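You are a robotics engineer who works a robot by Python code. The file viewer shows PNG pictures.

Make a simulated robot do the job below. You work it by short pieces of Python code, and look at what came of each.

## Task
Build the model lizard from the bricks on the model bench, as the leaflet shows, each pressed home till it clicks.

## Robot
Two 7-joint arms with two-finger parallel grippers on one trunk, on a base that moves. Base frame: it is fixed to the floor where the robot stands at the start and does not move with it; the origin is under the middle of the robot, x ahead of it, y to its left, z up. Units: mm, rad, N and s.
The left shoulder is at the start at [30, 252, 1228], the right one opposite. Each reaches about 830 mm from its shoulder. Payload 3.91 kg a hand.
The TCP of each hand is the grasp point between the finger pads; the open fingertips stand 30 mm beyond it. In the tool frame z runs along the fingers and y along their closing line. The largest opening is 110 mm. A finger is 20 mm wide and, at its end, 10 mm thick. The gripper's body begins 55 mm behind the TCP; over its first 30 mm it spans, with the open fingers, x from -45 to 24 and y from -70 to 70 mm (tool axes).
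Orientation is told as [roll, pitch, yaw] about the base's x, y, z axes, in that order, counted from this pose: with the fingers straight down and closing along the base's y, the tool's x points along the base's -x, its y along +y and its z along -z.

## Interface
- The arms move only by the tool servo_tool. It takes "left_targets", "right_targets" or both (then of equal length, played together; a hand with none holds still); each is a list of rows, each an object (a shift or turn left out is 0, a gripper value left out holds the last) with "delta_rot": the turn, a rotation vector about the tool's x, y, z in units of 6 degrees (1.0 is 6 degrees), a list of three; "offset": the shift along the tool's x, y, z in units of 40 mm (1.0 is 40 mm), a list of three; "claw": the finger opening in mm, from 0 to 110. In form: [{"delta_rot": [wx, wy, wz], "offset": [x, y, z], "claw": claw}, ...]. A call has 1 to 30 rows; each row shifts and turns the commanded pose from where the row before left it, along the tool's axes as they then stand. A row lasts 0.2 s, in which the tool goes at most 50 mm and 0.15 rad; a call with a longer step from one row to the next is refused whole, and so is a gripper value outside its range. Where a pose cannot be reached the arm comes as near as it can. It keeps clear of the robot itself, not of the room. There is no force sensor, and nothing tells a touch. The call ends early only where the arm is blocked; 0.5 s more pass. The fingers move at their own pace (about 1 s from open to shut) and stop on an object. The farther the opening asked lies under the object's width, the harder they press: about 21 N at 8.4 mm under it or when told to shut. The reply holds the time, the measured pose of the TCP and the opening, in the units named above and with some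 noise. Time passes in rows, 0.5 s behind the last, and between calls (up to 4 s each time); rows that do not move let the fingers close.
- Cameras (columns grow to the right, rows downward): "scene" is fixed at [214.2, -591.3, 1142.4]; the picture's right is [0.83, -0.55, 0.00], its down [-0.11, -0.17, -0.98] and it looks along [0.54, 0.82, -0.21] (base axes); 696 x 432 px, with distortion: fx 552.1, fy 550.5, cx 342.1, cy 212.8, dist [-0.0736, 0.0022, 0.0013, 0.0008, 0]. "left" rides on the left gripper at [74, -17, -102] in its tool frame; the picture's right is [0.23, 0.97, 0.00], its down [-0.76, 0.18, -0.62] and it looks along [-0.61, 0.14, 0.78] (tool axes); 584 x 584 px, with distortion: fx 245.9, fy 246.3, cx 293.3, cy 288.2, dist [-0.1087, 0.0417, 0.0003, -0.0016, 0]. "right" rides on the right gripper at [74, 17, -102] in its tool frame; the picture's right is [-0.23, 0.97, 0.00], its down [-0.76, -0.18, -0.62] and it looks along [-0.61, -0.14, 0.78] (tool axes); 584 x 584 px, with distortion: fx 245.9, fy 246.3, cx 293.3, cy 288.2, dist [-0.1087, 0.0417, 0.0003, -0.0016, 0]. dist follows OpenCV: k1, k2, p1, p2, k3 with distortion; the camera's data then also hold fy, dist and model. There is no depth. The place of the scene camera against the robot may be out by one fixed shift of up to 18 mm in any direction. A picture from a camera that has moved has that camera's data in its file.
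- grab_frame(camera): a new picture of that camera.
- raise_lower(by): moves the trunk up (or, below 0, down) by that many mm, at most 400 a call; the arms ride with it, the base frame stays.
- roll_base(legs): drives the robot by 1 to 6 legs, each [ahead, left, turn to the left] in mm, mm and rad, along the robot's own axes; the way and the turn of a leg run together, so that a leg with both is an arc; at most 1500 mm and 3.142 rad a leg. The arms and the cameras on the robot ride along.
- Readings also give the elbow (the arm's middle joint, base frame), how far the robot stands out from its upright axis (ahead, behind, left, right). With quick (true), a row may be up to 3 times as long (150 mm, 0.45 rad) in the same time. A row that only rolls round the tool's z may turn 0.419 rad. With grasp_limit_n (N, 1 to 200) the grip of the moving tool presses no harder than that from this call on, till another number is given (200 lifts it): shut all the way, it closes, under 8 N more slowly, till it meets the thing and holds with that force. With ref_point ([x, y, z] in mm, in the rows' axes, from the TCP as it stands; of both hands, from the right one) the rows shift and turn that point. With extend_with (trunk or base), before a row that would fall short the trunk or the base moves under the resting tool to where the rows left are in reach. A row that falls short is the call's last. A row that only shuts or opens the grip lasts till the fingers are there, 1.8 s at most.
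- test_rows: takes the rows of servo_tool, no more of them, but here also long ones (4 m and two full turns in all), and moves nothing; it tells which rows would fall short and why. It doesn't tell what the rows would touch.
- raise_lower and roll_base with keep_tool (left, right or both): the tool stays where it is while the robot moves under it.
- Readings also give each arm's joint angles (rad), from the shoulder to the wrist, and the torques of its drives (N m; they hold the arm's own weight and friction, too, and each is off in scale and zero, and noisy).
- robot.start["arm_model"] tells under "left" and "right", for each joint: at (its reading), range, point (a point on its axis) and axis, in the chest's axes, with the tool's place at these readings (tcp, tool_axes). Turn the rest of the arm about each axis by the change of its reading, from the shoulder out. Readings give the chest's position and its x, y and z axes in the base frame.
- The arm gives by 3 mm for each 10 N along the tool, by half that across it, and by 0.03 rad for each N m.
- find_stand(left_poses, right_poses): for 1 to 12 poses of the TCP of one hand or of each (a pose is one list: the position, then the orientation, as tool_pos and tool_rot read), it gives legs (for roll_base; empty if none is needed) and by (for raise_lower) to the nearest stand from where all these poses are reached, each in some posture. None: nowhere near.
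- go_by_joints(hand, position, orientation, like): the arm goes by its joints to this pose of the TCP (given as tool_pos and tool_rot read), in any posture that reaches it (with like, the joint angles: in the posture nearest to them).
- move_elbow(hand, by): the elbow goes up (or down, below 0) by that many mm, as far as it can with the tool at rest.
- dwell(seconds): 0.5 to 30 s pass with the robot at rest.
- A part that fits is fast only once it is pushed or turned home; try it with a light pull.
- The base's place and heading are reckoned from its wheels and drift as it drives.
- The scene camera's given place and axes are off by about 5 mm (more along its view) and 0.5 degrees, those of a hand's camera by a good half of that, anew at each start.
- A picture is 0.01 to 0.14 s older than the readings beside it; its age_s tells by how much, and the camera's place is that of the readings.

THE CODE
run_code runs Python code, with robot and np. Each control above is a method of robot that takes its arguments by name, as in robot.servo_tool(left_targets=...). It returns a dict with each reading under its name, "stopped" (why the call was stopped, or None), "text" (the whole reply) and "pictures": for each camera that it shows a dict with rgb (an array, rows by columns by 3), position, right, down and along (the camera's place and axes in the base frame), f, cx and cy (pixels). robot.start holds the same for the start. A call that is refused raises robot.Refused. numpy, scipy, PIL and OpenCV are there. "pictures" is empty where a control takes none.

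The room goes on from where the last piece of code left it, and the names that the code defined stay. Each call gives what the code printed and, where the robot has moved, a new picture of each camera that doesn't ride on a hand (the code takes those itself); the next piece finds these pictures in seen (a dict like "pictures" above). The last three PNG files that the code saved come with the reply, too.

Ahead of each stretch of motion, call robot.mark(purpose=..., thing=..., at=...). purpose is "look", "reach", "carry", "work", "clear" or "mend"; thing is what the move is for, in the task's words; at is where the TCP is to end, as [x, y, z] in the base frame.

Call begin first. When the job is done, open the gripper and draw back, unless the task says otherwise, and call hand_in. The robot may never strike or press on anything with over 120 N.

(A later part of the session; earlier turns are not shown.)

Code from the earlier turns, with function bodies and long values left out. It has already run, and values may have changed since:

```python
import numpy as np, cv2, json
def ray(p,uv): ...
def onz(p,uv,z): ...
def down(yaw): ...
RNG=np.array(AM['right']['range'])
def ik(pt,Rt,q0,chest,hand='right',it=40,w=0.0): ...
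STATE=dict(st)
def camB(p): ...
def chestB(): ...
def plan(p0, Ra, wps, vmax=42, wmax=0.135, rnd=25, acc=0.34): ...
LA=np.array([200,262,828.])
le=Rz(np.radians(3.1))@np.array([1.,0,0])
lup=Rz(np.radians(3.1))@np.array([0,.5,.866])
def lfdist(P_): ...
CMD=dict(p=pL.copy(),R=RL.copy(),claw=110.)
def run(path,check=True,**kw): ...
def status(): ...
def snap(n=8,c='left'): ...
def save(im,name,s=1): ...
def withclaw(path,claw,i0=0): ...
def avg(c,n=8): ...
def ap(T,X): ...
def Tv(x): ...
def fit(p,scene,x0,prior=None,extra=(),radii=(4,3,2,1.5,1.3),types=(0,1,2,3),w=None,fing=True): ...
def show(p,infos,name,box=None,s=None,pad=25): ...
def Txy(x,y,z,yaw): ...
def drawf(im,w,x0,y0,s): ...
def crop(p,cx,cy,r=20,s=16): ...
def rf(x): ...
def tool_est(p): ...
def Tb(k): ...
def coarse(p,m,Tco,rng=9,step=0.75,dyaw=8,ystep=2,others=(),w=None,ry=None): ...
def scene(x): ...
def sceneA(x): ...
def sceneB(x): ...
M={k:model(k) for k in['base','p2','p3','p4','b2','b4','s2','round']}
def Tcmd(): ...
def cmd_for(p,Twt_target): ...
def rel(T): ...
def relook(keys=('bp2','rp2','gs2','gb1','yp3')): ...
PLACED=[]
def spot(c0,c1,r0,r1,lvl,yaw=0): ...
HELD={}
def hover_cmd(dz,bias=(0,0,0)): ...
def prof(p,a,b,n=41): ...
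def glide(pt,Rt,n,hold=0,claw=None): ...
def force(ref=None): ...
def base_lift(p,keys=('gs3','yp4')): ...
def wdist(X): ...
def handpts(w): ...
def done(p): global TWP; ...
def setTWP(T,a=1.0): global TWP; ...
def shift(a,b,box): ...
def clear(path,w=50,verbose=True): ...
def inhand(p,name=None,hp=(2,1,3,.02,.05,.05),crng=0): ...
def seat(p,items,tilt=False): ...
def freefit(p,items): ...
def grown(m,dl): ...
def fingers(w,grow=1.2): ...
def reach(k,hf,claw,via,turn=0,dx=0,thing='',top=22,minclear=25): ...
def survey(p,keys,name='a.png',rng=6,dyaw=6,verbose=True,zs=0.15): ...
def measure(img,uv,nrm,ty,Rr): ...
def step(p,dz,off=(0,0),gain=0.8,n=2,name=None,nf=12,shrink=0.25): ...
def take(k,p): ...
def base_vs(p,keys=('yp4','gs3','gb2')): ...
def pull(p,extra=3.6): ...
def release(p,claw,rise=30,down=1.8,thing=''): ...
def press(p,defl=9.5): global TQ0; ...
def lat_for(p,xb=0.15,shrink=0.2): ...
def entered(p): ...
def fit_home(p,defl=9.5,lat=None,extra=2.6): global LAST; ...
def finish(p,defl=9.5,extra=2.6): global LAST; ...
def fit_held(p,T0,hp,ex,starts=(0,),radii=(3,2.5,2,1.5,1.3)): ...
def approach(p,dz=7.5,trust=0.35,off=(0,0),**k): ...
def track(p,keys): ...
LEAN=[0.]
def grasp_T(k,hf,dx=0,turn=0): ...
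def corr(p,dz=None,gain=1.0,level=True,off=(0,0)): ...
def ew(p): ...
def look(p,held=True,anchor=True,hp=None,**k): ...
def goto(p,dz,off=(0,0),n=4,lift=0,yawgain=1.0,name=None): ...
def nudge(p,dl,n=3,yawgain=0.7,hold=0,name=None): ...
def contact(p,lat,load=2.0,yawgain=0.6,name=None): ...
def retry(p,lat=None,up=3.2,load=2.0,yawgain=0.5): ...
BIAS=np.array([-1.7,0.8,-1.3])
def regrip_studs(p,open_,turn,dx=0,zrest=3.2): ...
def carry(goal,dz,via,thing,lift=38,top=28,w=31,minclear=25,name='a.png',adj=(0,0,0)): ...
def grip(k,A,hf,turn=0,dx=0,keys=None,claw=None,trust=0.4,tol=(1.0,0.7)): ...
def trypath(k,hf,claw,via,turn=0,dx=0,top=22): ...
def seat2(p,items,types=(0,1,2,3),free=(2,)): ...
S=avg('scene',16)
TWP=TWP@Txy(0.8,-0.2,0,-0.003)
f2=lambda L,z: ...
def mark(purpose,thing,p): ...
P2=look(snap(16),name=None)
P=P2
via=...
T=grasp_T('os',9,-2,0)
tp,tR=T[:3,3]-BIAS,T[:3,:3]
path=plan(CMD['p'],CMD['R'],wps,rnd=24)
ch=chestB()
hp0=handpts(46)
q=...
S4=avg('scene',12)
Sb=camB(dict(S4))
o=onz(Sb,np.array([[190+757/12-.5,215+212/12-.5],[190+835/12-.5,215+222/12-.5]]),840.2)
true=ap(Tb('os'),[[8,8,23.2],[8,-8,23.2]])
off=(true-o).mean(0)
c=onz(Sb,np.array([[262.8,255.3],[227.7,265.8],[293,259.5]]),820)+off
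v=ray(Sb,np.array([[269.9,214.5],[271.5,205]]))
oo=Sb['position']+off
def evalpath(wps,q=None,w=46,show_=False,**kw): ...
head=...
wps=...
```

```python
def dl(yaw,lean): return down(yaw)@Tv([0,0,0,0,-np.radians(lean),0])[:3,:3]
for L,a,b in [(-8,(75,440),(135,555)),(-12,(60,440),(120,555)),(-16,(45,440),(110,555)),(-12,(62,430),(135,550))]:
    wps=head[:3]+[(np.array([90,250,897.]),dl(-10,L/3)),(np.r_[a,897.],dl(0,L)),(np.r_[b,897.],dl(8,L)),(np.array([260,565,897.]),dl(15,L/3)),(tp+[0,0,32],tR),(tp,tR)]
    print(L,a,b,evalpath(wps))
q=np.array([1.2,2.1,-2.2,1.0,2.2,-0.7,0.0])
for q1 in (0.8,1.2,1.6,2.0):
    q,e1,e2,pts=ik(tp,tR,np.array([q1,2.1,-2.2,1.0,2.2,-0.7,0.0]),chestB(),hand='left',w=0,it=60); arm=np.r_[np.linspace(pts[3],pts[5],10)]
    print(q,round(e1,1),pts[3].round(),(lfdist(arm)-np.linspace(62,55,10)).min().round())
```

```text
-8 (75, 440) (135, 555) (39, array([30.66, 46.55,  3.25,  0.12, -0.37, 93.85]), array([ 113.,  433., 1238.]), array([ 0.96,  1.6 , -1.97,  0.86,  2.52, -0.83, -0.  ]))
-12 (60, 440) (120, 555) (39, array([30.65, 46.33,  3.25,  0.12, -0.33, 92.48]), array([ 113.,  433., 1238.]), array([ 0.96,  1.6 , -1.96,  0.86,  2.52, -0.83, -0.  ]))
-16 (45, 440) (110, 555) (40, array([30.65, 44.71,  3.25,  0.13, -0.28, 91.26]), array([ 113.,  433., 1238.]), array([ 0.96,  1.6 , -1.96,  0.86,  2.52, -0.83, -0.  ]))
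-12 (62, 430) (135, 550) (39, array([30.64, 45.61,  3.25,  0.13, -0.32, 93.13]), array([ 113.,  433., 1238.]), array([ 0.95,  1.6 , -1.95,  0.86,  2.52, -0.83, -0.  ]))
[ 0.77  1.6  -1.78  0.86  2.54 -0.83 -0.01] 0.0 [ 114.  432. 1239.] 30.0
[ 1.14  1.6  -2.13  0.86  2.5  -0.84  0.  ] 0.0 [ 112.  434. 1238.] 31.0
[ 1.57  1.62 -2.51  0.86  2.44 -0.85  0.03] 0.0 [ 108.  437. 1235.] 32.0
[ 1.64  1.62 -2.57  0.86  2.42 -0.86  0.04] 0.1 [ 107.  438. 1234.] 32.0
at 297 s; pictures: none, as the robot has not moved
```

```python
release(P,41,down=2.8,thing='red 2x4 plate')
wps=[(CMD['p']+[0,0,26],CMD['R']),(np.array([300,150,918.]),down(-115)),(np.array([175,160,905.]),down(-58)),(np.array([88,250,897.]),dl(-18,-3)),(np.array([72,440,897.]),dl(0,-9)),(np.array([138,555,897.]),dl(8,-9))]
ev=evalpath(wps,vmax=46,wmax=0.146); print(ev)
if ev[0]<=30 and ev[1][0]>28 and ev[1][1]>33:
    mark('reach','orange slope',tp+BIAS)
    run(withclaw(plan(CMD['p'],CMD['R'],wps,rnd=24,vmax=46,wmax=0.146),46,2)); status()
    print(evalpath([(np.array([260,565,897.]),dl(15,-3)),(tp+[0,0,32],tR),(tp,tR)],show_=True))
```

```text
(30, array([ 36.64,  44.18,  12.56,   0.1 ,  -0.38, 100.81]), array([  14.,  490., 1344.]), array([ 0.91,  2.06, -2.05,  1.57,  2.3 , -0.66, -0.12]))
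t 304.5 tcp [135.84 554.24 894.6 ] err [-2.16 -0.76 -2.4 ] rot err mrad [-6.7 -2.  -2.5] w 45.8 q [ 1.01  2.09 -2.08  1.57  2.23 -0.69 -0.09] tq [-5.19 12.07  2.55 -2.   -0.07 -0.27 -0.09] elbow [   4.  496. 1338.] chest [ 220.  -213.8 1262. ]
[151. 556. 897.] [ 91.05 117.51  43.3    0.5   -0.04  99.78] [  10.  494. 1335.] [ 1.01  2.07 -2.06  1.53  2.23 -0.71 -0.08]
[178. 558. 897.] [ 89.32 113.    43.53   0.52  -0.08  97.81] [  20.  492. 1326.] [ 1.02  2.03 -2.04  1.46  2.26 -0.74 -0.06]
[216. 561. 897.] [ 87.39 110.33  43.89   0.55  -0.12  95.12] [  36.  486. 1311.] [ 1.05  1.96 -2.02  1.34  2.29 -0.78 -0.05]
[255. 563. 897.] [84.   99.31 43.11  0.54 -0.14 93.85] [  54.  478. 1294.] [ 1.08  1.89 -2.01  1.2   2.32 -0.82 -0.04]
[292. 553. 895.] [ 70.01  85.34  29.78   0.53  -0.11 105.43] [  74.  467. 1279.] [ 1.08  1.81 -1.97  1.09  2.33 -0.85  0.02]
[326. 540. 891.] [ 52.22  71.32  13.56   0.52  -0.11 119.94] [  94.  452. 1263.] [ 1.08  1.72 -1.95  0.98  2.34 -0.87  0.08]
[335. 536. 873.] [ 38.62  76.32   6.07   0.43  -0.09 123.53] [ 107.  440. 1248.] [ 1.09  1.65 -2.01  0.91  2.43 -0.85  0.04]
[335. 536. 860.] [ 30.67  82.68   3.25   0.34  -0.09 123.64] [ 114.  433. 1239.] [ 1.07  1.6  -2.07  0.86  2.52 -0.83 -0.  ]
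(8, array([30.67, 71.32,  3.25,  0.34, -0.14, 93.85]), array([ 114.,  433., 1239.]), array([ 1.07,  1.6 , -2.07,  0.86,  2.52, -0.83, -0.  ]))
at 305 s; pictures: scene
```

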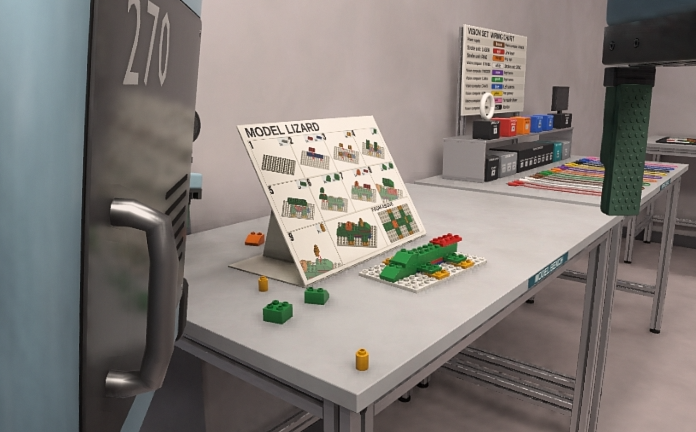

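```python
LEAN[0]=0
A=reach('os',29,46,[((260,563,895),dl(15,-3))],turn=0,dx=-2,thing='orange slope',top=12,minclear=4)
inf=survey(A,['os'],name='a.png')
save(A['rgb'],'b.png',2); S5=avg('scene',8); save(S5['rgb'][40:300,150:400],'c.png',4); print(shift(S,S5,(275,200,335,270)))
```

```text
rows 8 hand clear 7 arm clear 42 wall 80 ik err 0 margin 0.47 q [ 1.09  1.67 -1.98  0.92  2.39 -0.87  0.06]
t 306.5 tcp [334.93 536.36 876.9 ] err [ 0.04  0.06 -2.9 ] rot err mrad [-2.6  1.2 -0.4] w 45.8 q [ 1.09  1.66 -1.99  0.91  2.41 -0.87  0.05] tq [ 0.64 13.98  2.3  -3.61 -0.06 -0.09 -0.11] elbow [ 104.  439. 1251.] chest [ 220.1 -213.9 1262. ]
plane dz -0.07 tilt [-0.03  0.01] mad 0.21
  os [331.95 539.75] yaw 20.3 n 113 mad 0.21 moved [0.63 3.36]
[ 0.04 -0.06]
at 307 s; pictures: scene, a.png, b.png, c.png
```

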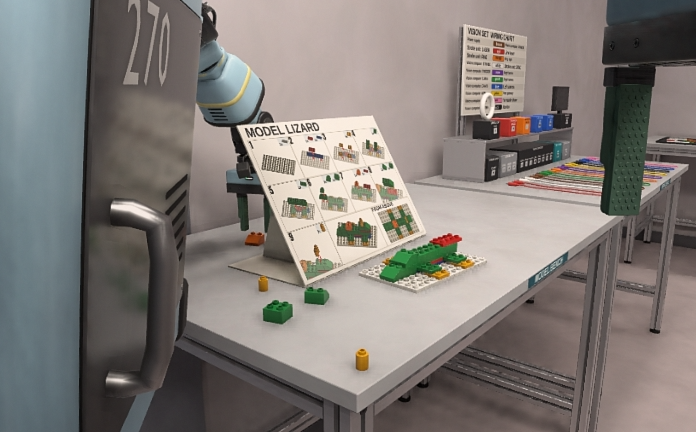

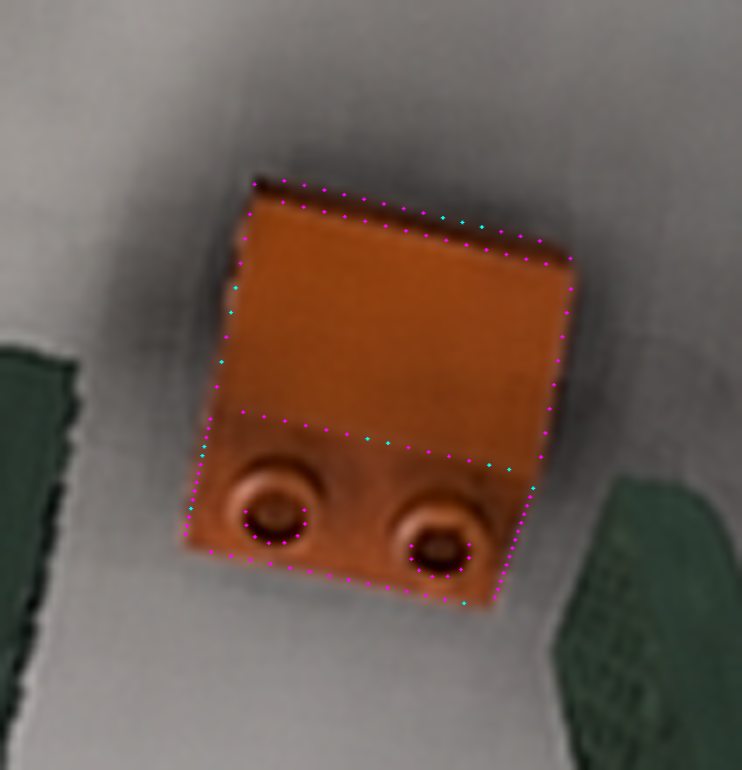

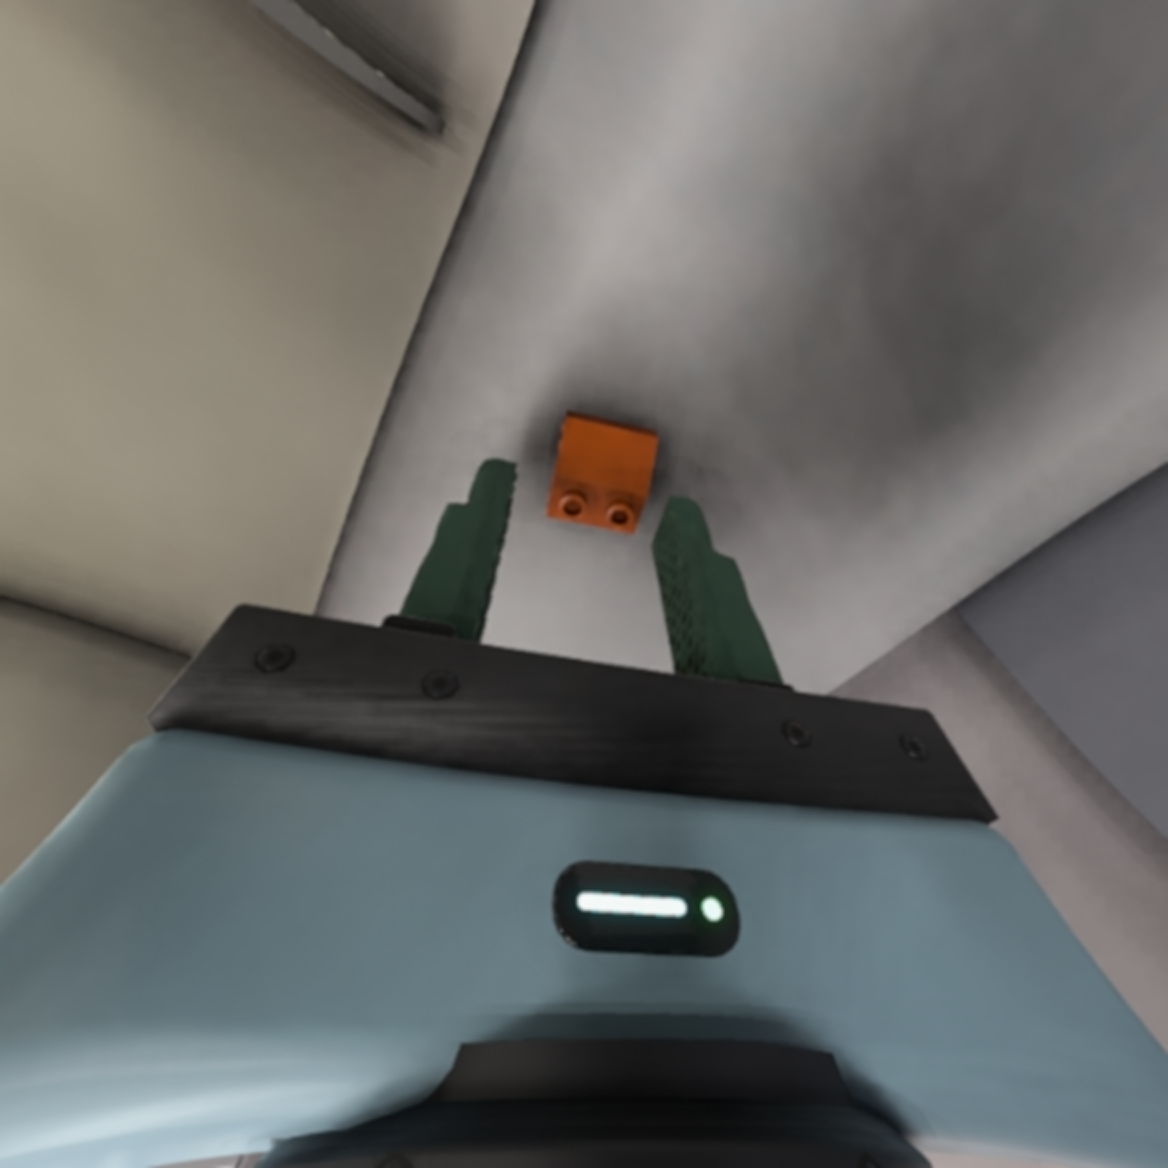

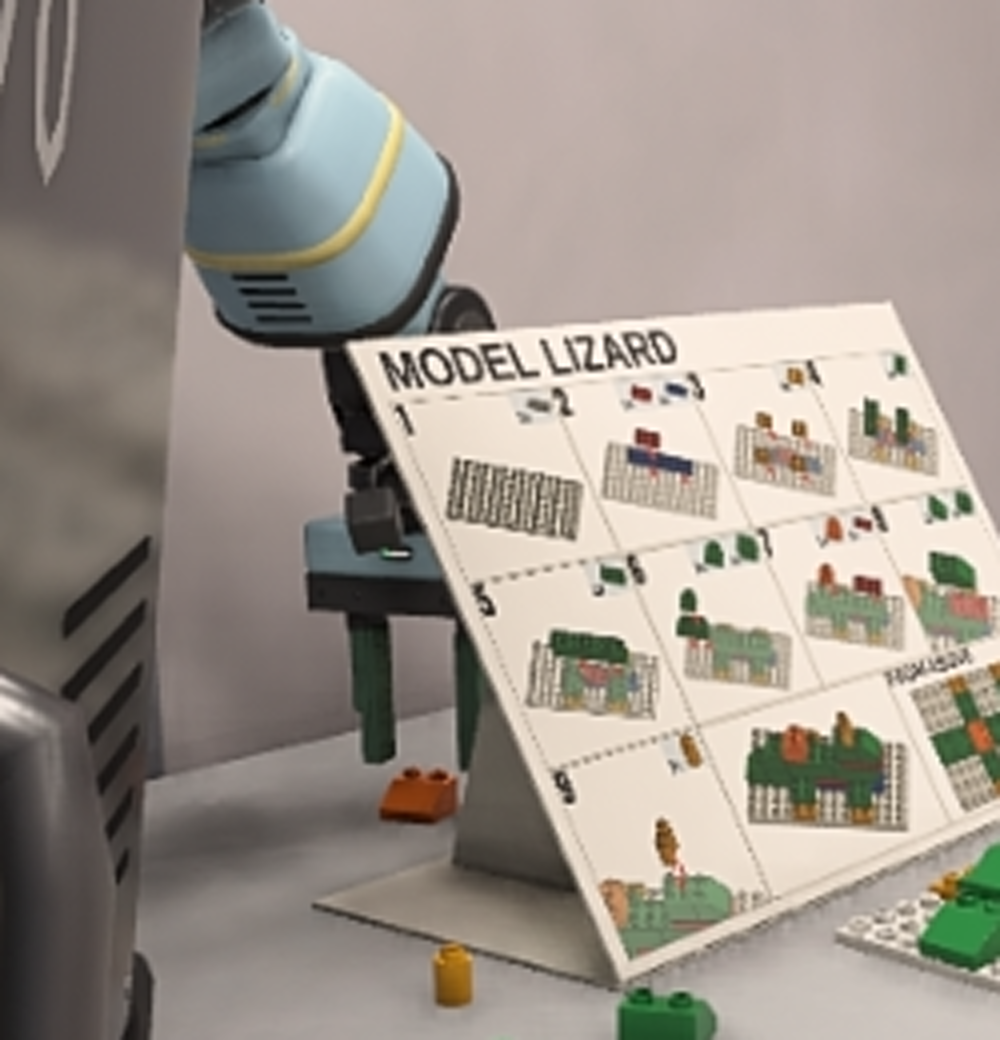

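```python
A3=grip('os',A,10,turn=0,dx=-2,keys=['os'],claw=42,trust=0.3,tol=(2.2,1.8)); status()
save(A3['rgb'][130:330,200:400],'a.png',4); S5=avg('scene',8); print(shift(S,S5,(275,200,335,270)))
```

```text
before closing, off by [-0.25  0.07  0.58]
w 30.8
plane dz -0.00 tilt [-0.01  0.02] mad 0.14
  os [332.33 538.82] yaw 19.8 n 78 mad 0.14 moved [0.01 0.11]
brick in tool [ -2.32   0.34 -41.9    0.66   2.72 -10.9 ]
t 308.3 tcp [334.61 538.67 858.6 ] err [-0.26 -1.19 -2.65] rot err mrad [-2.2  0.   0.4] w 30.8 q [ 1.05  1.6  -2.06  0.85  2.54 -0.83 -0.03] tq [ 1.64 13.82  1.61 -4.17  0.03 -0.21 -0.16] elbow [ 115.  432. 1237.] chest [ 220. -214. 1262.]
[ 0.05 -0.06]
at 308 s; pictures: scene, a.png
```

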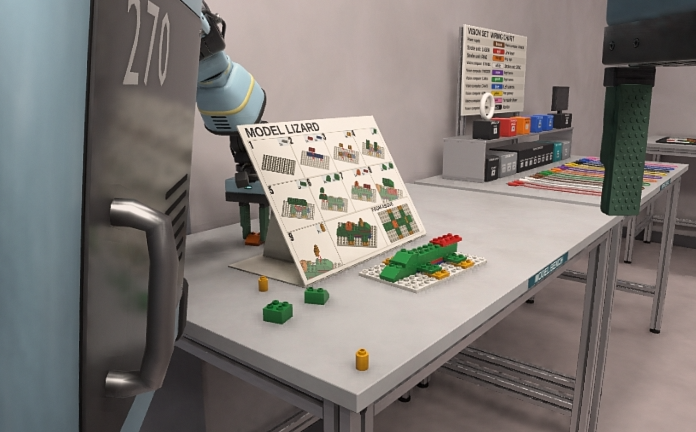

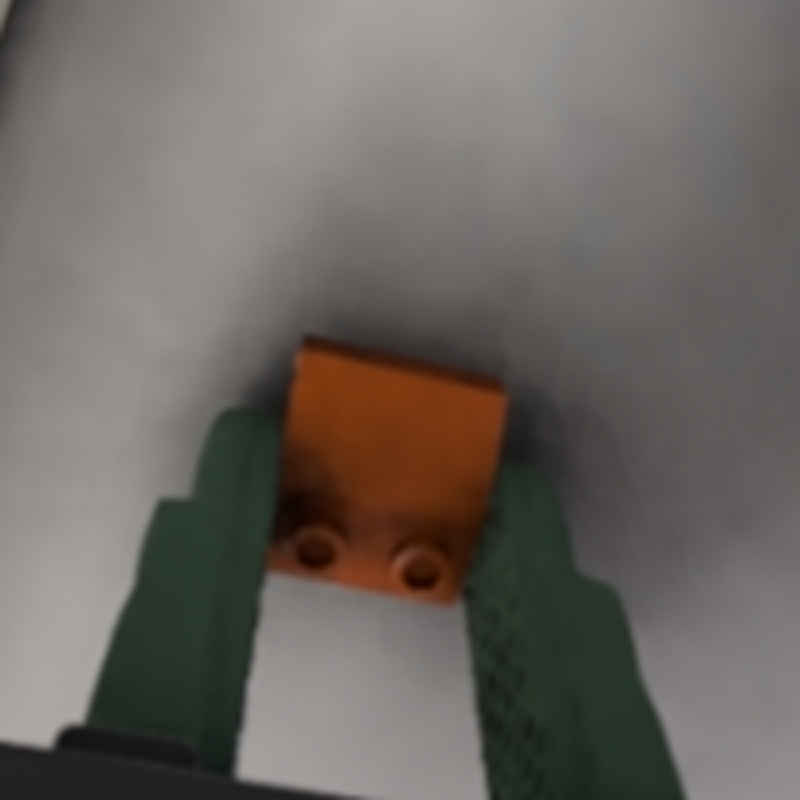

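```python
HELD['T0']=HELD['T0']@Txy(0,0,0,0.005); HELD['T']=HELD['T0'].copy()
TWP=TWP@Txy(-0.3,0.5,0,-0.003)
HELD['goal']=spot(4,5,3,4,5,0); h,hR=hover_cmd(11.5,bias=-BIAS); print(h)
via=[((260,565,897),dl(15,-3)),((138,555,899),dl(8,-9)),((72,440,901),dl(0,-9)),((88,250,905),dl(-4,-3)),((200,158,922),down(-4))]
ev=evalpath([(CMD['p']+[0,0,32],CMD['R'])]+[(np.array(a,float),b) for a,b in via]+[(h+[0,0,18],hR)],w=31); print(ev)
if ev[1][0]>28 and ev[1][1]>33:
    P=carry(spot(4,5,3,4,5,0),11.5,via,'orange slope',w=31,lift=32,top=18,adj=(0.7,0,0),minclear=2)
```

```text
[384.53 166.35 910.51]
(24, array([36.39, 50.96,  9.77,  0.09, -0.35, 93.51]), array([ 160.,  364., 1197.]), array([ 0.92,  1.33, -1.02,  1.42,  1.43, -1.32,  0.75]))
rows 28 hand clear 10 arm clear 37 wall 78 ik err 0 margin 0.10 q [ 0.9   1.31 -1.04  1.38  1.42 -1.29  0.74]
base n 984 mad 0.20 | tool [83.16 63.49 85.93] | vis-cmd [-1.47  0.5  -0.78] | base by readings [ 1.48  0.38 -0.28 -1.18 -2.5  -5.65]
held n 81 mad 0.37 grow 0.04 w 30.7 slip [-0.06 -0.01 -0.03  0.73 -0.94 -0.71] 
   BRICK vs GOAL [ 0.72 -0.22 12.01  1.17  3.27  3.34]
offset u,v [ 0.7  -0.28]
t 314.3 tcp [385.34 166.11 910.5 ] err [ 0.11 -0.24 -0.01] rot err mrad [-1.2  1.8 -1.6] w 30.7 q [ 1.    1.32 -1.18  1.38  1.46 -1.26  0.73] tq [ 9.66 10.46  6.83  1.05 -0.01 -0.14 -0.07] elbow [ 165.  359. 1197.] chest [ 219.6 -213.8 1262.3]
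at 314 s; pictures: scene, a.png
```

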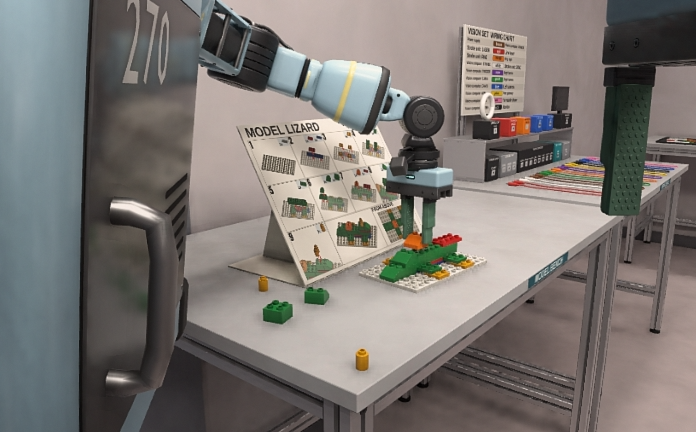

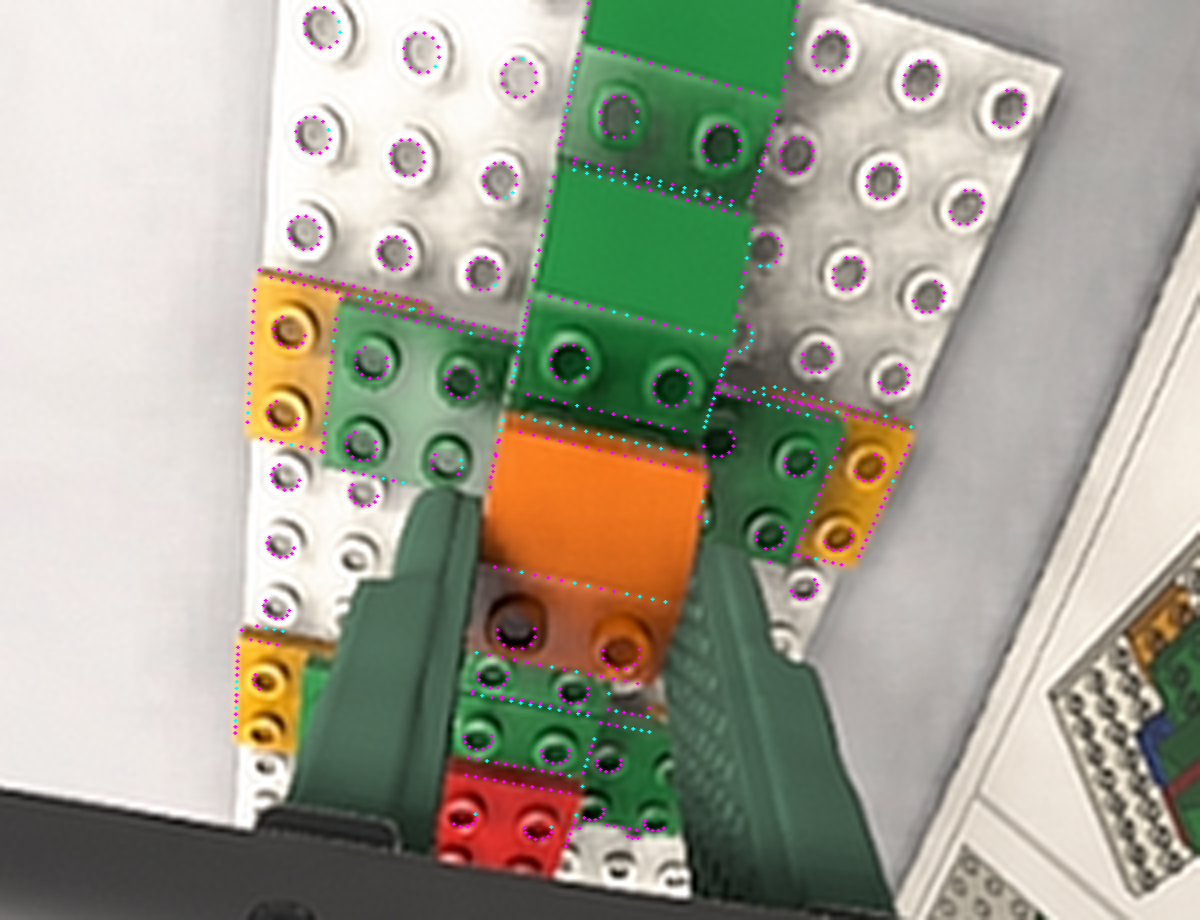

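```python
P=nudge(P,[0.4,0.15,-6.7],6,yawgain=0.5); status()
```

```text
cmd [ 0.4   0.15 -6.7 ] -> offset u,v [1.53 0.03] z 4.67 rot [1.94 3.04 4.3 ] vis-cmd [-1.02  0.64 -1.42]
t 315.8 tcp [386.04 165.99 902.1 ] err [ 0.46 -0.51 -1.71] rot err mrad [-1.   3.1  0. ] w 30.7 q [ 0.99  1.31 -1.18  1.36  1.46 -1.24  0.73] tq [10.13 10.91  7.03  1.32  0.07 -0.12 -0.12] elbow [ 163.  358. 1196.] chest [ 219.6 -213.8 1262.3]
at 316 s; pictures: scene
```

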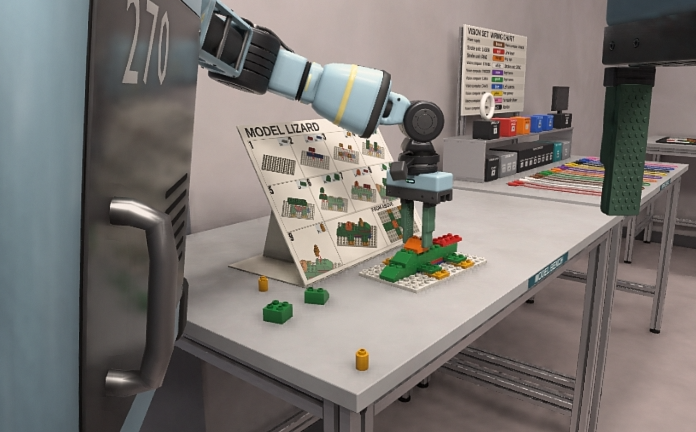

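```python
ok=fit_home(P,10.5,lat=np.array([-1.05,0.0]),extra=3.2); P=LAST; print(ok); status()
save(P['rgb'][130:330,200:400],'a.png',5)
```

```text
lateral [-1.05  0.  ]
contact: lat [-1.05  0.  ] -> offset u,v [ 0.85 -0.67] z 3.89 rot [2.51 2.46 5.41] vis-cmd [-0.65 -0.08  1.46]
NOT ENTERED
False
t 316.6 tcp [385.97 166.43 901.3 ] err [ 1.5  -0.09  1.16] rot err mrad [-0.4  4.4  3.6] w 30.7 q [ 0.99  1.3  -1.18  1.36  1.46 -1.24  0.73] tq [ 7.71  8.72  5.25  0.61 -0.01  0.07 -0.18] elbow [ 163.  358. 1192.] chest [ 217.3 -214.  1260.2]
at 317 s; pictures: scene, a.png
```

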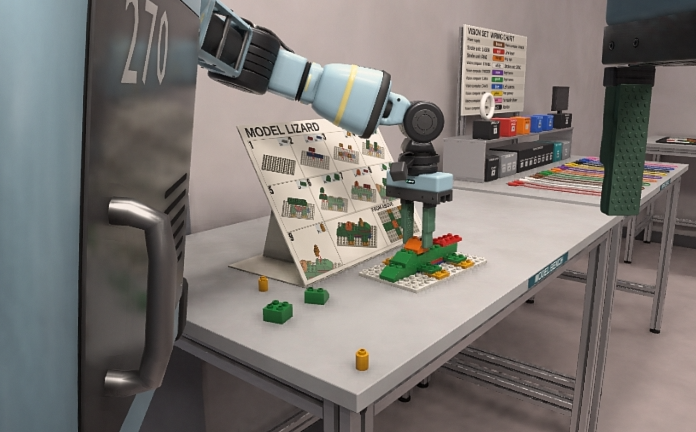

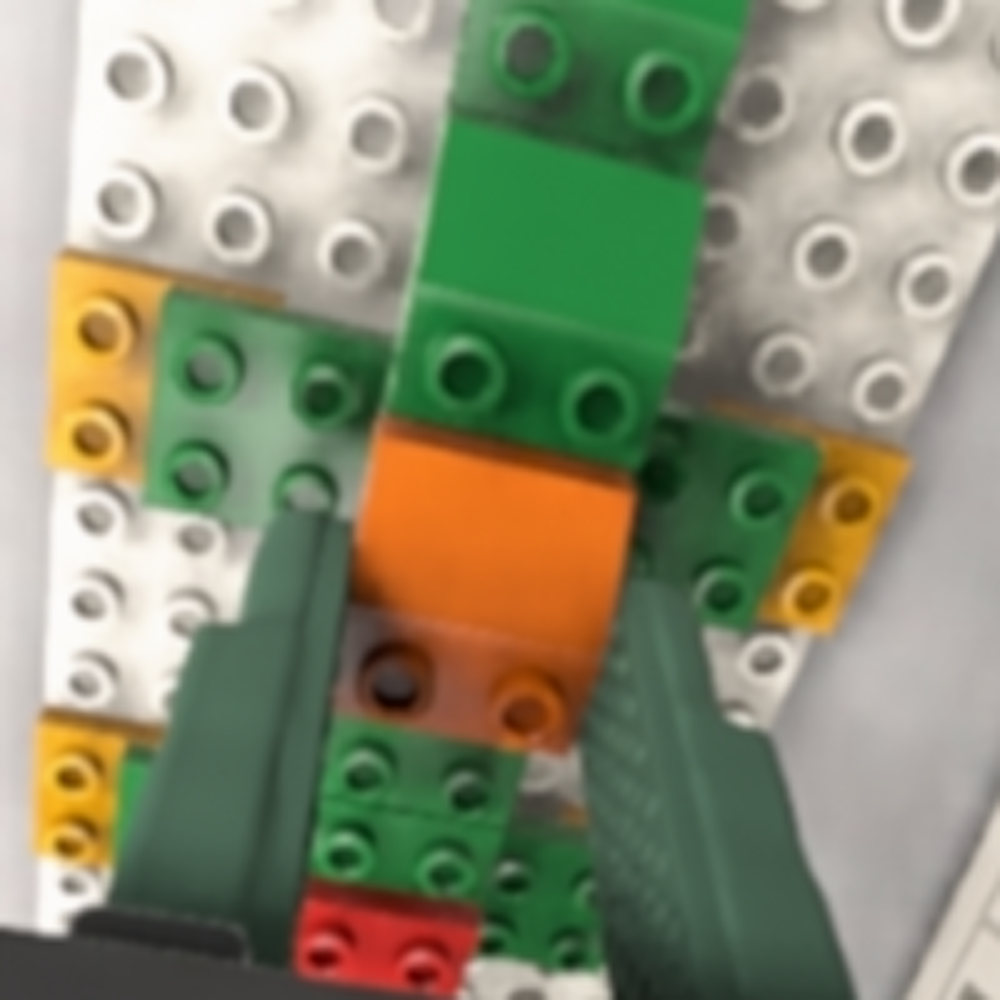

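```python
P=retry(P,lat=[-0.75,0.5],up=2.6); status()
if entered(P):
    ok=finish(P,10.5,3.2); P=LAST; print(ok); status()
    seat(P,[('os','s2',HELD['goal'])]+[x for x in PLACED if x[0] in('gs3','gs2','rp1')])
save(P['rgb'][130:330,200:400],'a.png',5)
```

```text
retry: lat [-0.75  0.5 ] -> offset u,v [ 0.31 -0.01] z 3.08 rot [-3.85 -2.68  3.16] vis-cmd [-0.54  0.31  0.92]
t 318.2 tcp [384.08 165.77 901.8 ] err [ 0.4  -1.27  1.9 ] rot err mrad [-6.1  1.8  3.3] w 30.7 q [ 0.98  1.31 -1.18  1.37  1.46 -1.23  0.73] tq [ 7.38 10.16  4.87  1.21  0.08 -0.29 -0.09] elbow [ 165.  356. 1195.] chest [ 217.4 -214.  1260.2]
press: tool [82.3  63.77 73.6 ] dropped 3.41 vis-cmd [-0.75  0.16 10.17] F 16.7 w 30.8 brick [  0.42  -0.    -0.34  -0.13 -10.2    2.51]
  seat os dz 0.52 tilt [ 0. -0.] sd 0.08 n 68 mad 0.33
pull: hand moved against base [ 0.2   0.09 -0.01] base by readings [ -0.11  -1.48   2.83  -4.45   3.49 -12.01] brick [ 0.07  0.04 -0.01  0.04  2.47 -2.  ] F -8.9
True
t 320.3 tcp [384.13 164.92 899.3 ] err [ 0.44 -2.12 -1.3 ] rot err mrad [-4.1  1.6 -3.7] w 30.7 q [ 0.97  1.31 -1.17  1.38  1.46 -1.23  0.73] tq [11.24 11.22  7.47  0.66  0.03 -0.18 -0.16] elbow [ 162.  355. 1191.] chest [ 219.2 -213.3 1261.9]
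  seat os dz 0.73 tilt [ 0. -0.] sd 0.08 n 69 mad 0.38
  seat gs3 dz 0.01 tilt [0. 0.] sd 0.21 n 110 mad 0.24
  seat gs2 dz -0.22 tilt [-0. -0.] sd 0.12 n 88 mad 0.37
  seat rp1 dz 0.23 tilt [-0.  0.] sd 0.10 n 18 mad 0.15
at 320 s; pictures: scene, a.png
```

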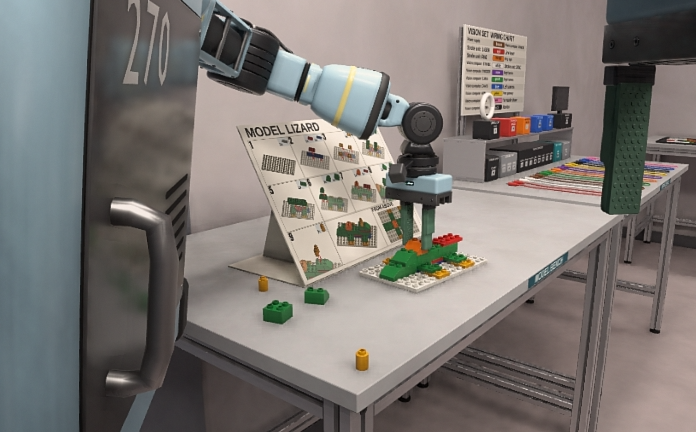

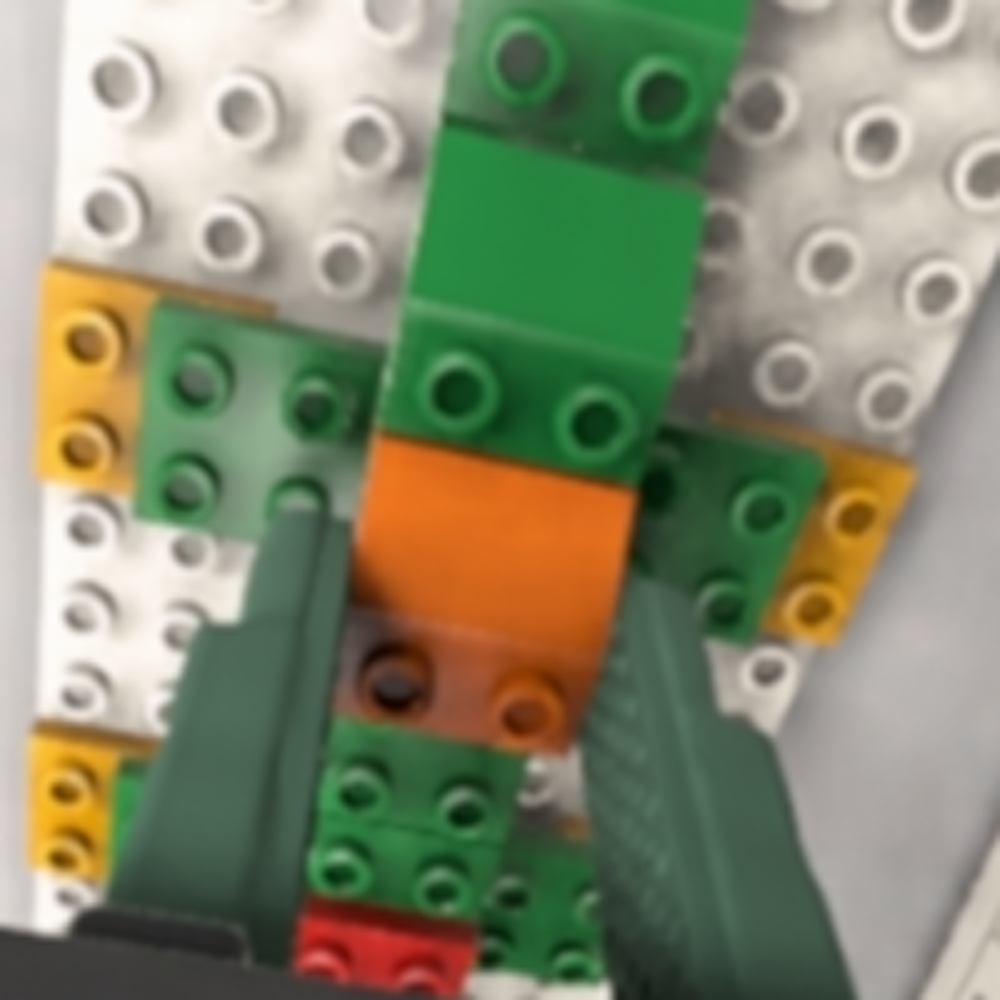

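```python
P=look(snap(24),name='a.png',verbose=True,box=(230,170,370,320))
it=[('os','s2',HELD['goal'])]
for t in (0,1,2): seat2(P,it,types=(t,))
seat2(P,it,types=(0,1),free=(0,1,2)); seat2(P,it,types=(1,),free=(0,1,2)); seat2(P,[x for x in PLACED if x[0] in('gs2','gB1','gB2','rp1')],types=(0,))
x,inf=fit(P,lambda x:[(M['s2'],P['Tcp']@HELD['goal'])],[0],prior=[1],extra=[(M[k],P['Tcp']@T) for n,k,T in PLACED],radii=(1.5,))
show(P,[inf],'b.png',box=(250,200,350,295),s=11)
```

```text
base n 899 mad 0.22 | tool [82.5  63.86 73.59] | vis-cmd [-0.55  0.24 -3.22] | base by readings [ -0.11  -1.48   2.83  -4.36   3.5  -12.  ]
held n 50 mad 0.15 grow 0.22 w 30.7 slip [-0.01 -0.03 -0.    0.38 -0.55  0.14] 
   BRICK vs GOAL [ 0.07  0.05 -0.01 -0.16  2.41 -1.98]
   os (0,) [-0.    0.    0.05] sd [0.   0.   0.12] n 16 mad 0.06
   os (1,) [-0.    0.    0.93] sd [0.   0.   0.09] n 49 mad 0.33
   os (2,) not seen
   os (0, 1) [-1.97 -0.56  3.13] sd [0.15 0.06 0.27] n 59 mad 0.16
   os (1,) [-2.17 -0.64  3.63] sd [0.15 0.08 0.29] n 43 mad 0.10
   gB1 (0,) [ 0.   -0.   -0.26] sd [0.   0.   0.14] n 15 mad 0.12
   gB2 (0,) [ 0.   -0.   -0.25] sd [0.   0.   0.14] n 16 mad 0.11
   gs2 (0,) [-0.   0.  -0.2] sd [0.   0.   0.17] n 19 mad 0.13
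   rp1 (0,) not seen
at 320 s; pictures: a.png, b.png
```

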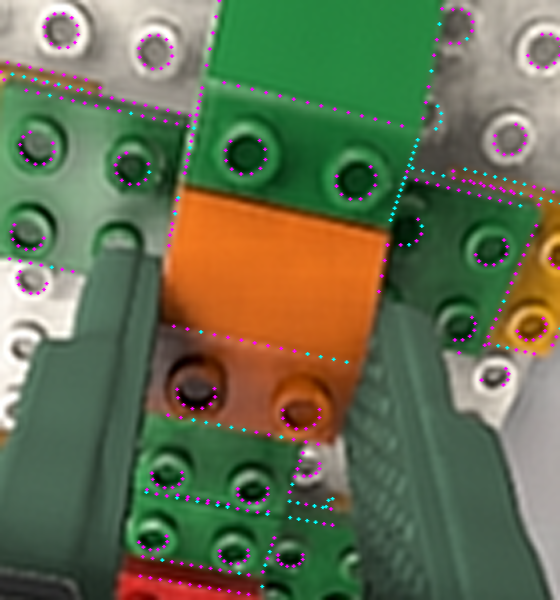

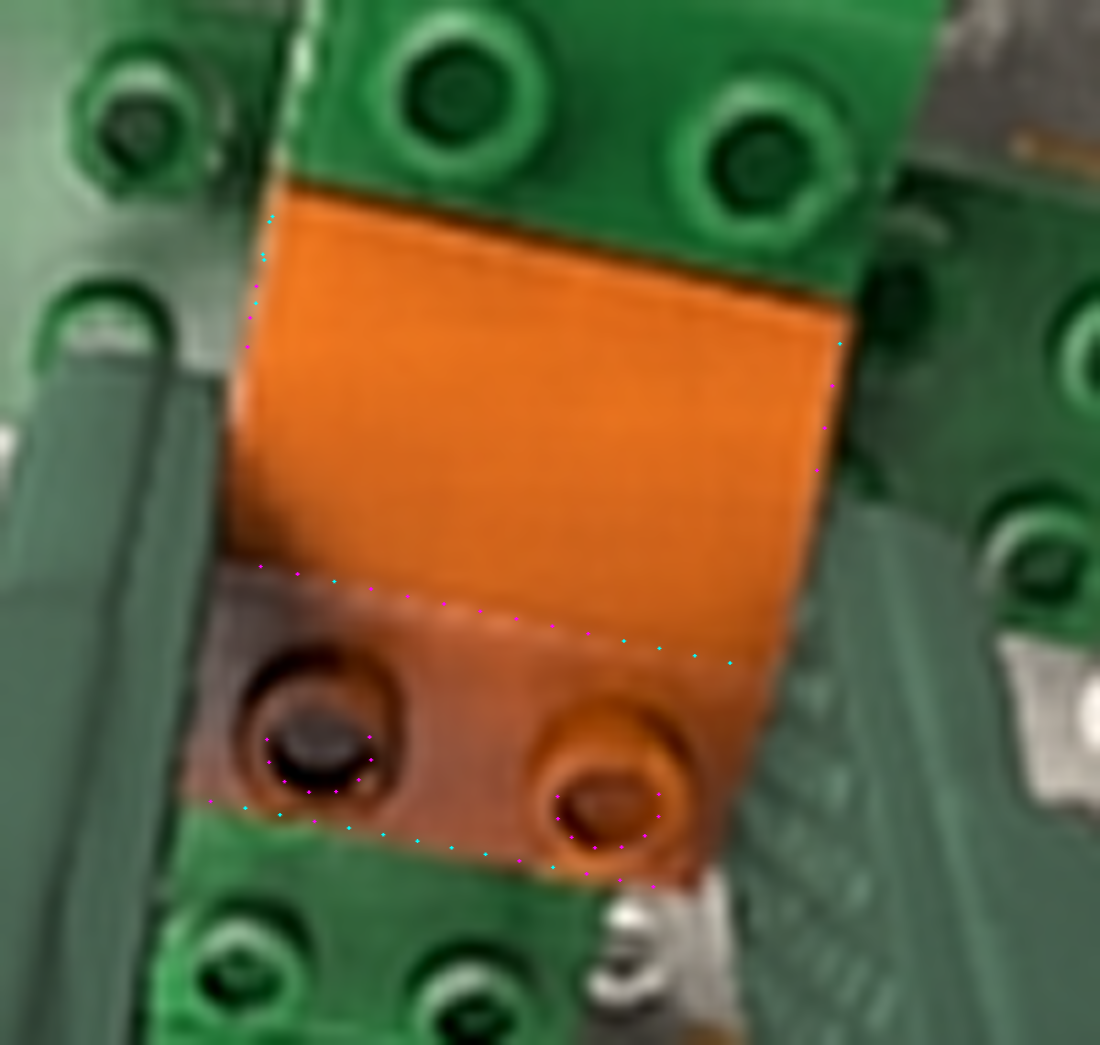

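```python
release(P,41,down=2.0,thing='orange slope'); LEAN[0]=0; TWP=TWP@Txy(0,-0.3,0,-0.006)
A=reach('gb1',29,46,[(CMD['p']+[-3,0,24],CMD['R']),((200,178,905),down(5))],turn=0,dx=0,thing='green 2x2 brick',top=10)
inf=survey(A,['gb1'],name='a.png')
save(A['rgb'],'b.png',2)
```

```text
rows 10 hand clear 59 arm clear 61 wall 217 ik err 0 margin 0.09 q [ 0.67  1.71 -1.49  2.42  0.85 -0.9   2.03]
t 323.6 tcp [ 89.85 211.81 880.8 ] err [ 2.33 -0.47  1.  ] rot err mrad [-3.7 -5.2  1.4] w 45.7 q [ 0.63  1.72 -1.45  2.42  0.84 -0.89  2.04] tq [ 2.89 11.94  2.86  3.3   0.15 -0.05 -0.08] elbow [ 107.  440. 1281.] chest [ 219.  -213.2 1262. ]
plane dz 0.04 tilt [0.08 0.01] mad 0.13
  gb1 [ 86.33 213.18] yaw 16.6 n 137 mad 0.13 moved [0.51 0.1 ]
at 324 s; pictures: scene, a.png, b.png
```

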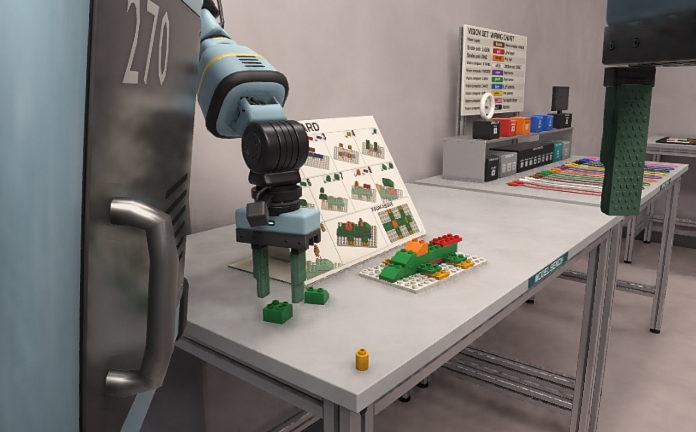

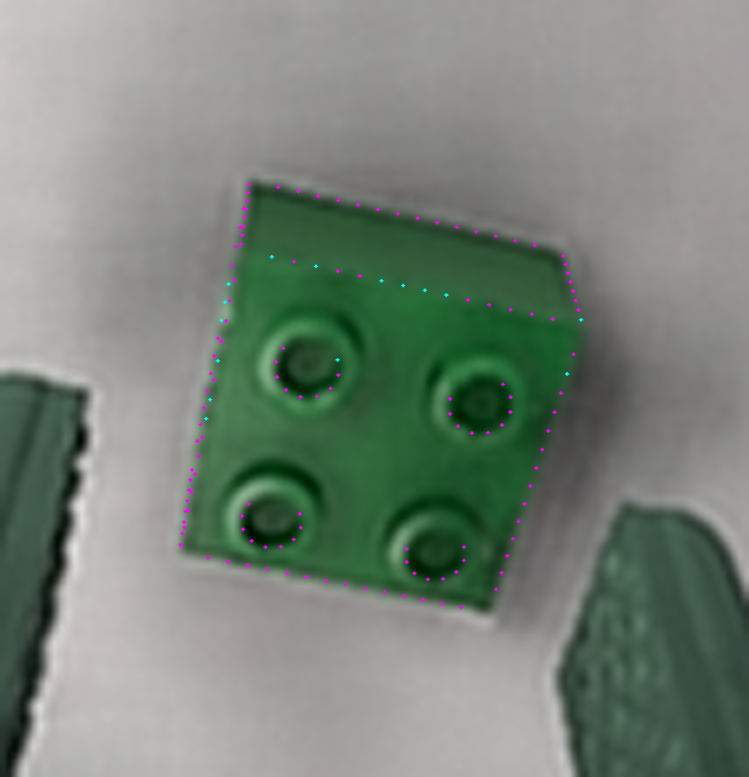

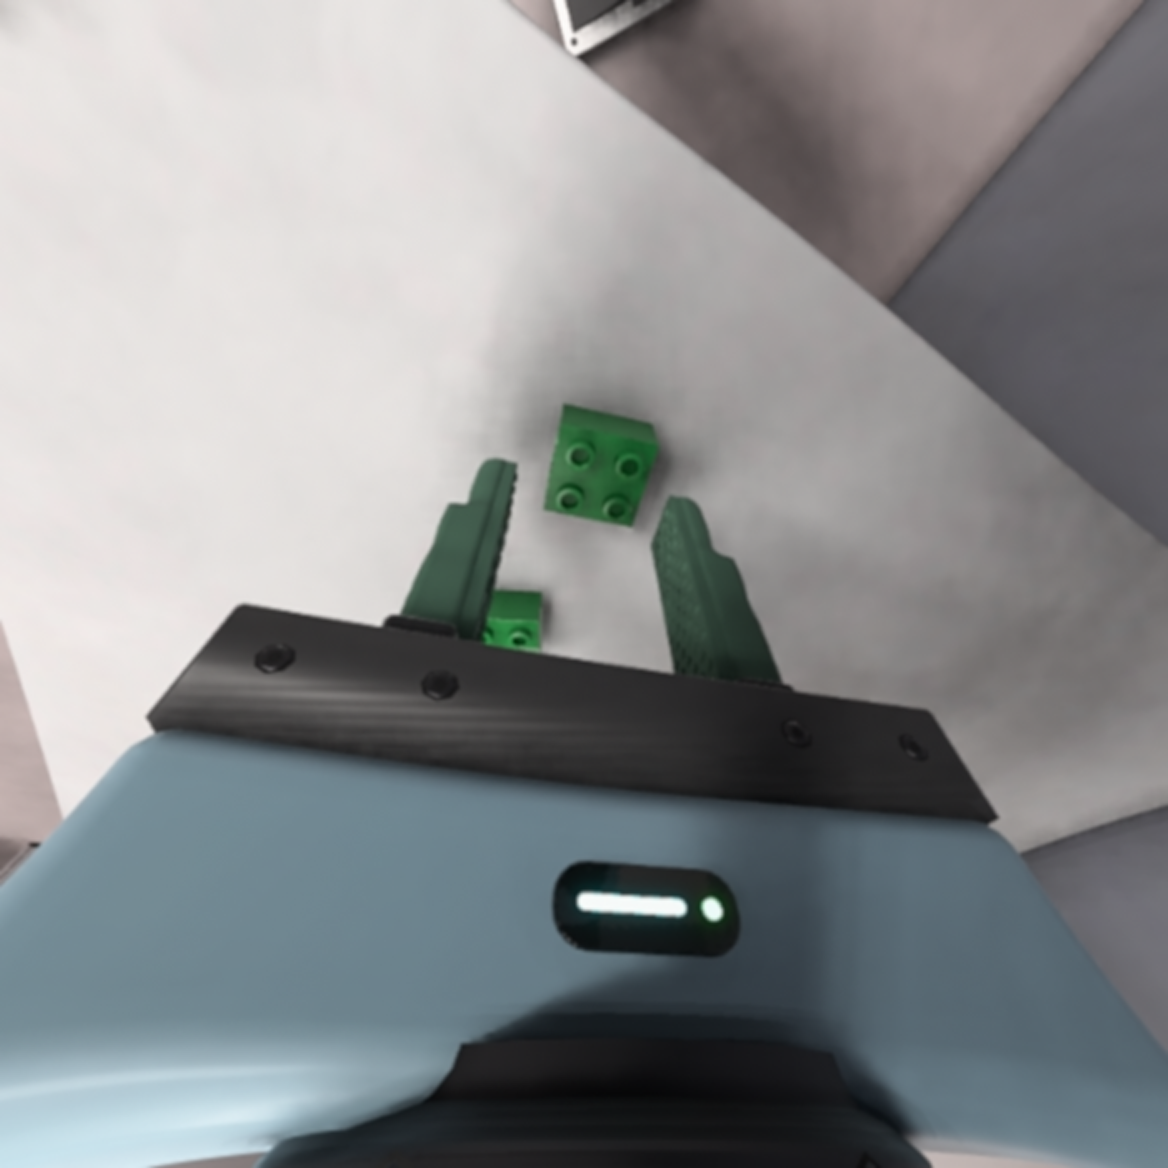

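```python
A3=grip('gb1',A,9,turn=0,dx=0,keys=['gb1'],claw=42,trust=0.15,tol=(2.2,1.8)); status()
save(A3['rgb'][130:330,200:400],'a.png',4)
```

```text
before closing, off by [-0.78  1.79  0.52]
w 30.8
plane dz 0.07 tilt [ 0.02 -0.01] mad 0.19
  gb1 [ 87.81 212.49] yaw 15.7 n 94 mad 0.19 moved [ 2.89 -1.19]
brick in tool [  0.44   0.33 -41.19  -0.88  -5.23 -13.16]
t 325.5 tcp [ 87.79 212.26 857.6 ] err [ 0.45 -0.47 -1.28] rot err mrad [-4.4 -0.4 -1.4] w 30.8 q [ 0.6   1.66 -1.47  2.37  0.8  -0.87  2.06] tq [ 2.31 12.54  2.73  3.64 -0.02 -0.22 -0.13] elbow [ 111.  435. 1263.] chest [ 218.9 -213.2 1262. ]
at 326 s; pictures: scene, a.png
```

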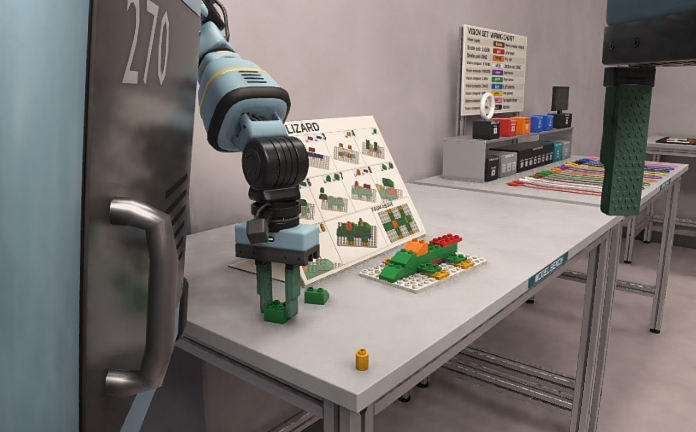

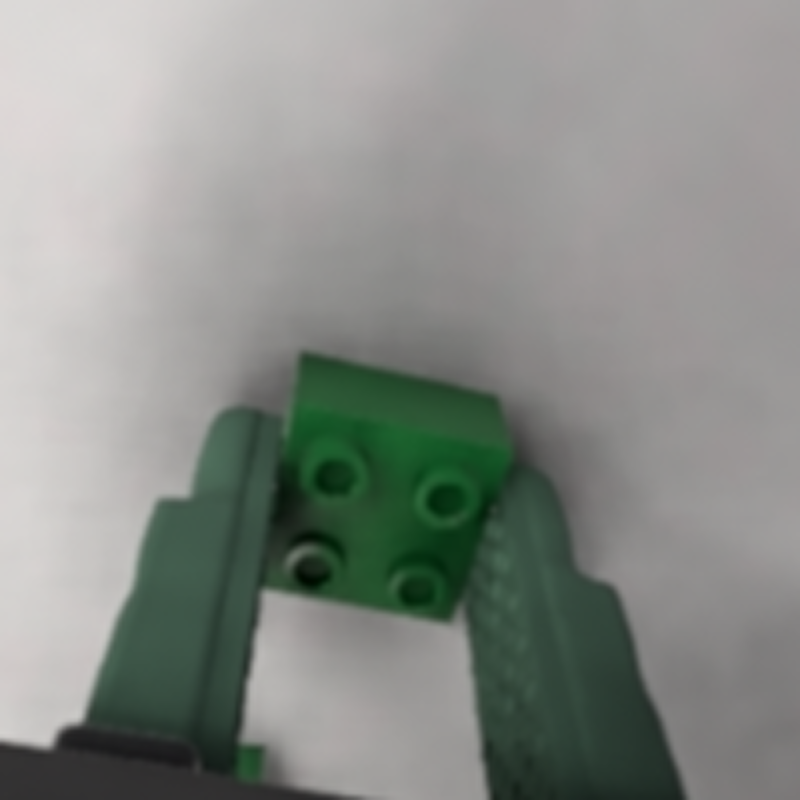

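```python
HELD['T0']=HELD['T0']@Txy(0,0,0,0.007); HELD['T']=HELD['T0'].copy()
P=carry(spot(9,10,3,4,6,0),11.5,[((190,180,915),down(8)),((320,165,934),down(0))],'green 2x2 brick',w=31,lift=30,top=19,adj=(-0.5,0.3,0))
```

```text
rows 16 hand clear 61 arm clear 62 wall 218 ik err 0 margin 0.10 q [ 1.1   1.06 -1.03  0.87  1.35 -1.4   0.44]
base n 1449 mad 0.27 | tool [161.82  62.84  90.83] | vis-cmd [ 0.77 -0.46 -1.56] | base by readings [ 0.31 -0.31  0.38 -3.72 -0.68 -6.19]
held n 96 mad 0.23 grow 0.04 w 30.7 slip [-0.02  0.05  0.    0.49  0.48 -1.06] 
   BRICK vs GOAL [ 2.04 -0.67 11.24  2.1  -0.07  6.11]
offset u,v [ 1.98 -0.85]
t 329.0 tcp [462.66 157.07 915.2 ] err [ 1.05 -1.84 -0.99] rot err mrad [-2.9  0.   1.1] w 30.7 q [ 1.13  1.07 -1.1   0.87  1.4  -1.38  0.44] tq [13.25  9.42  5.26  1.99  0.   -0.12 -0.1 ] elbow [ 189.  281. 1170.] chest [ 219.4 -213.4 1261.6]
at 329 s; pictures: scene, a.png
```

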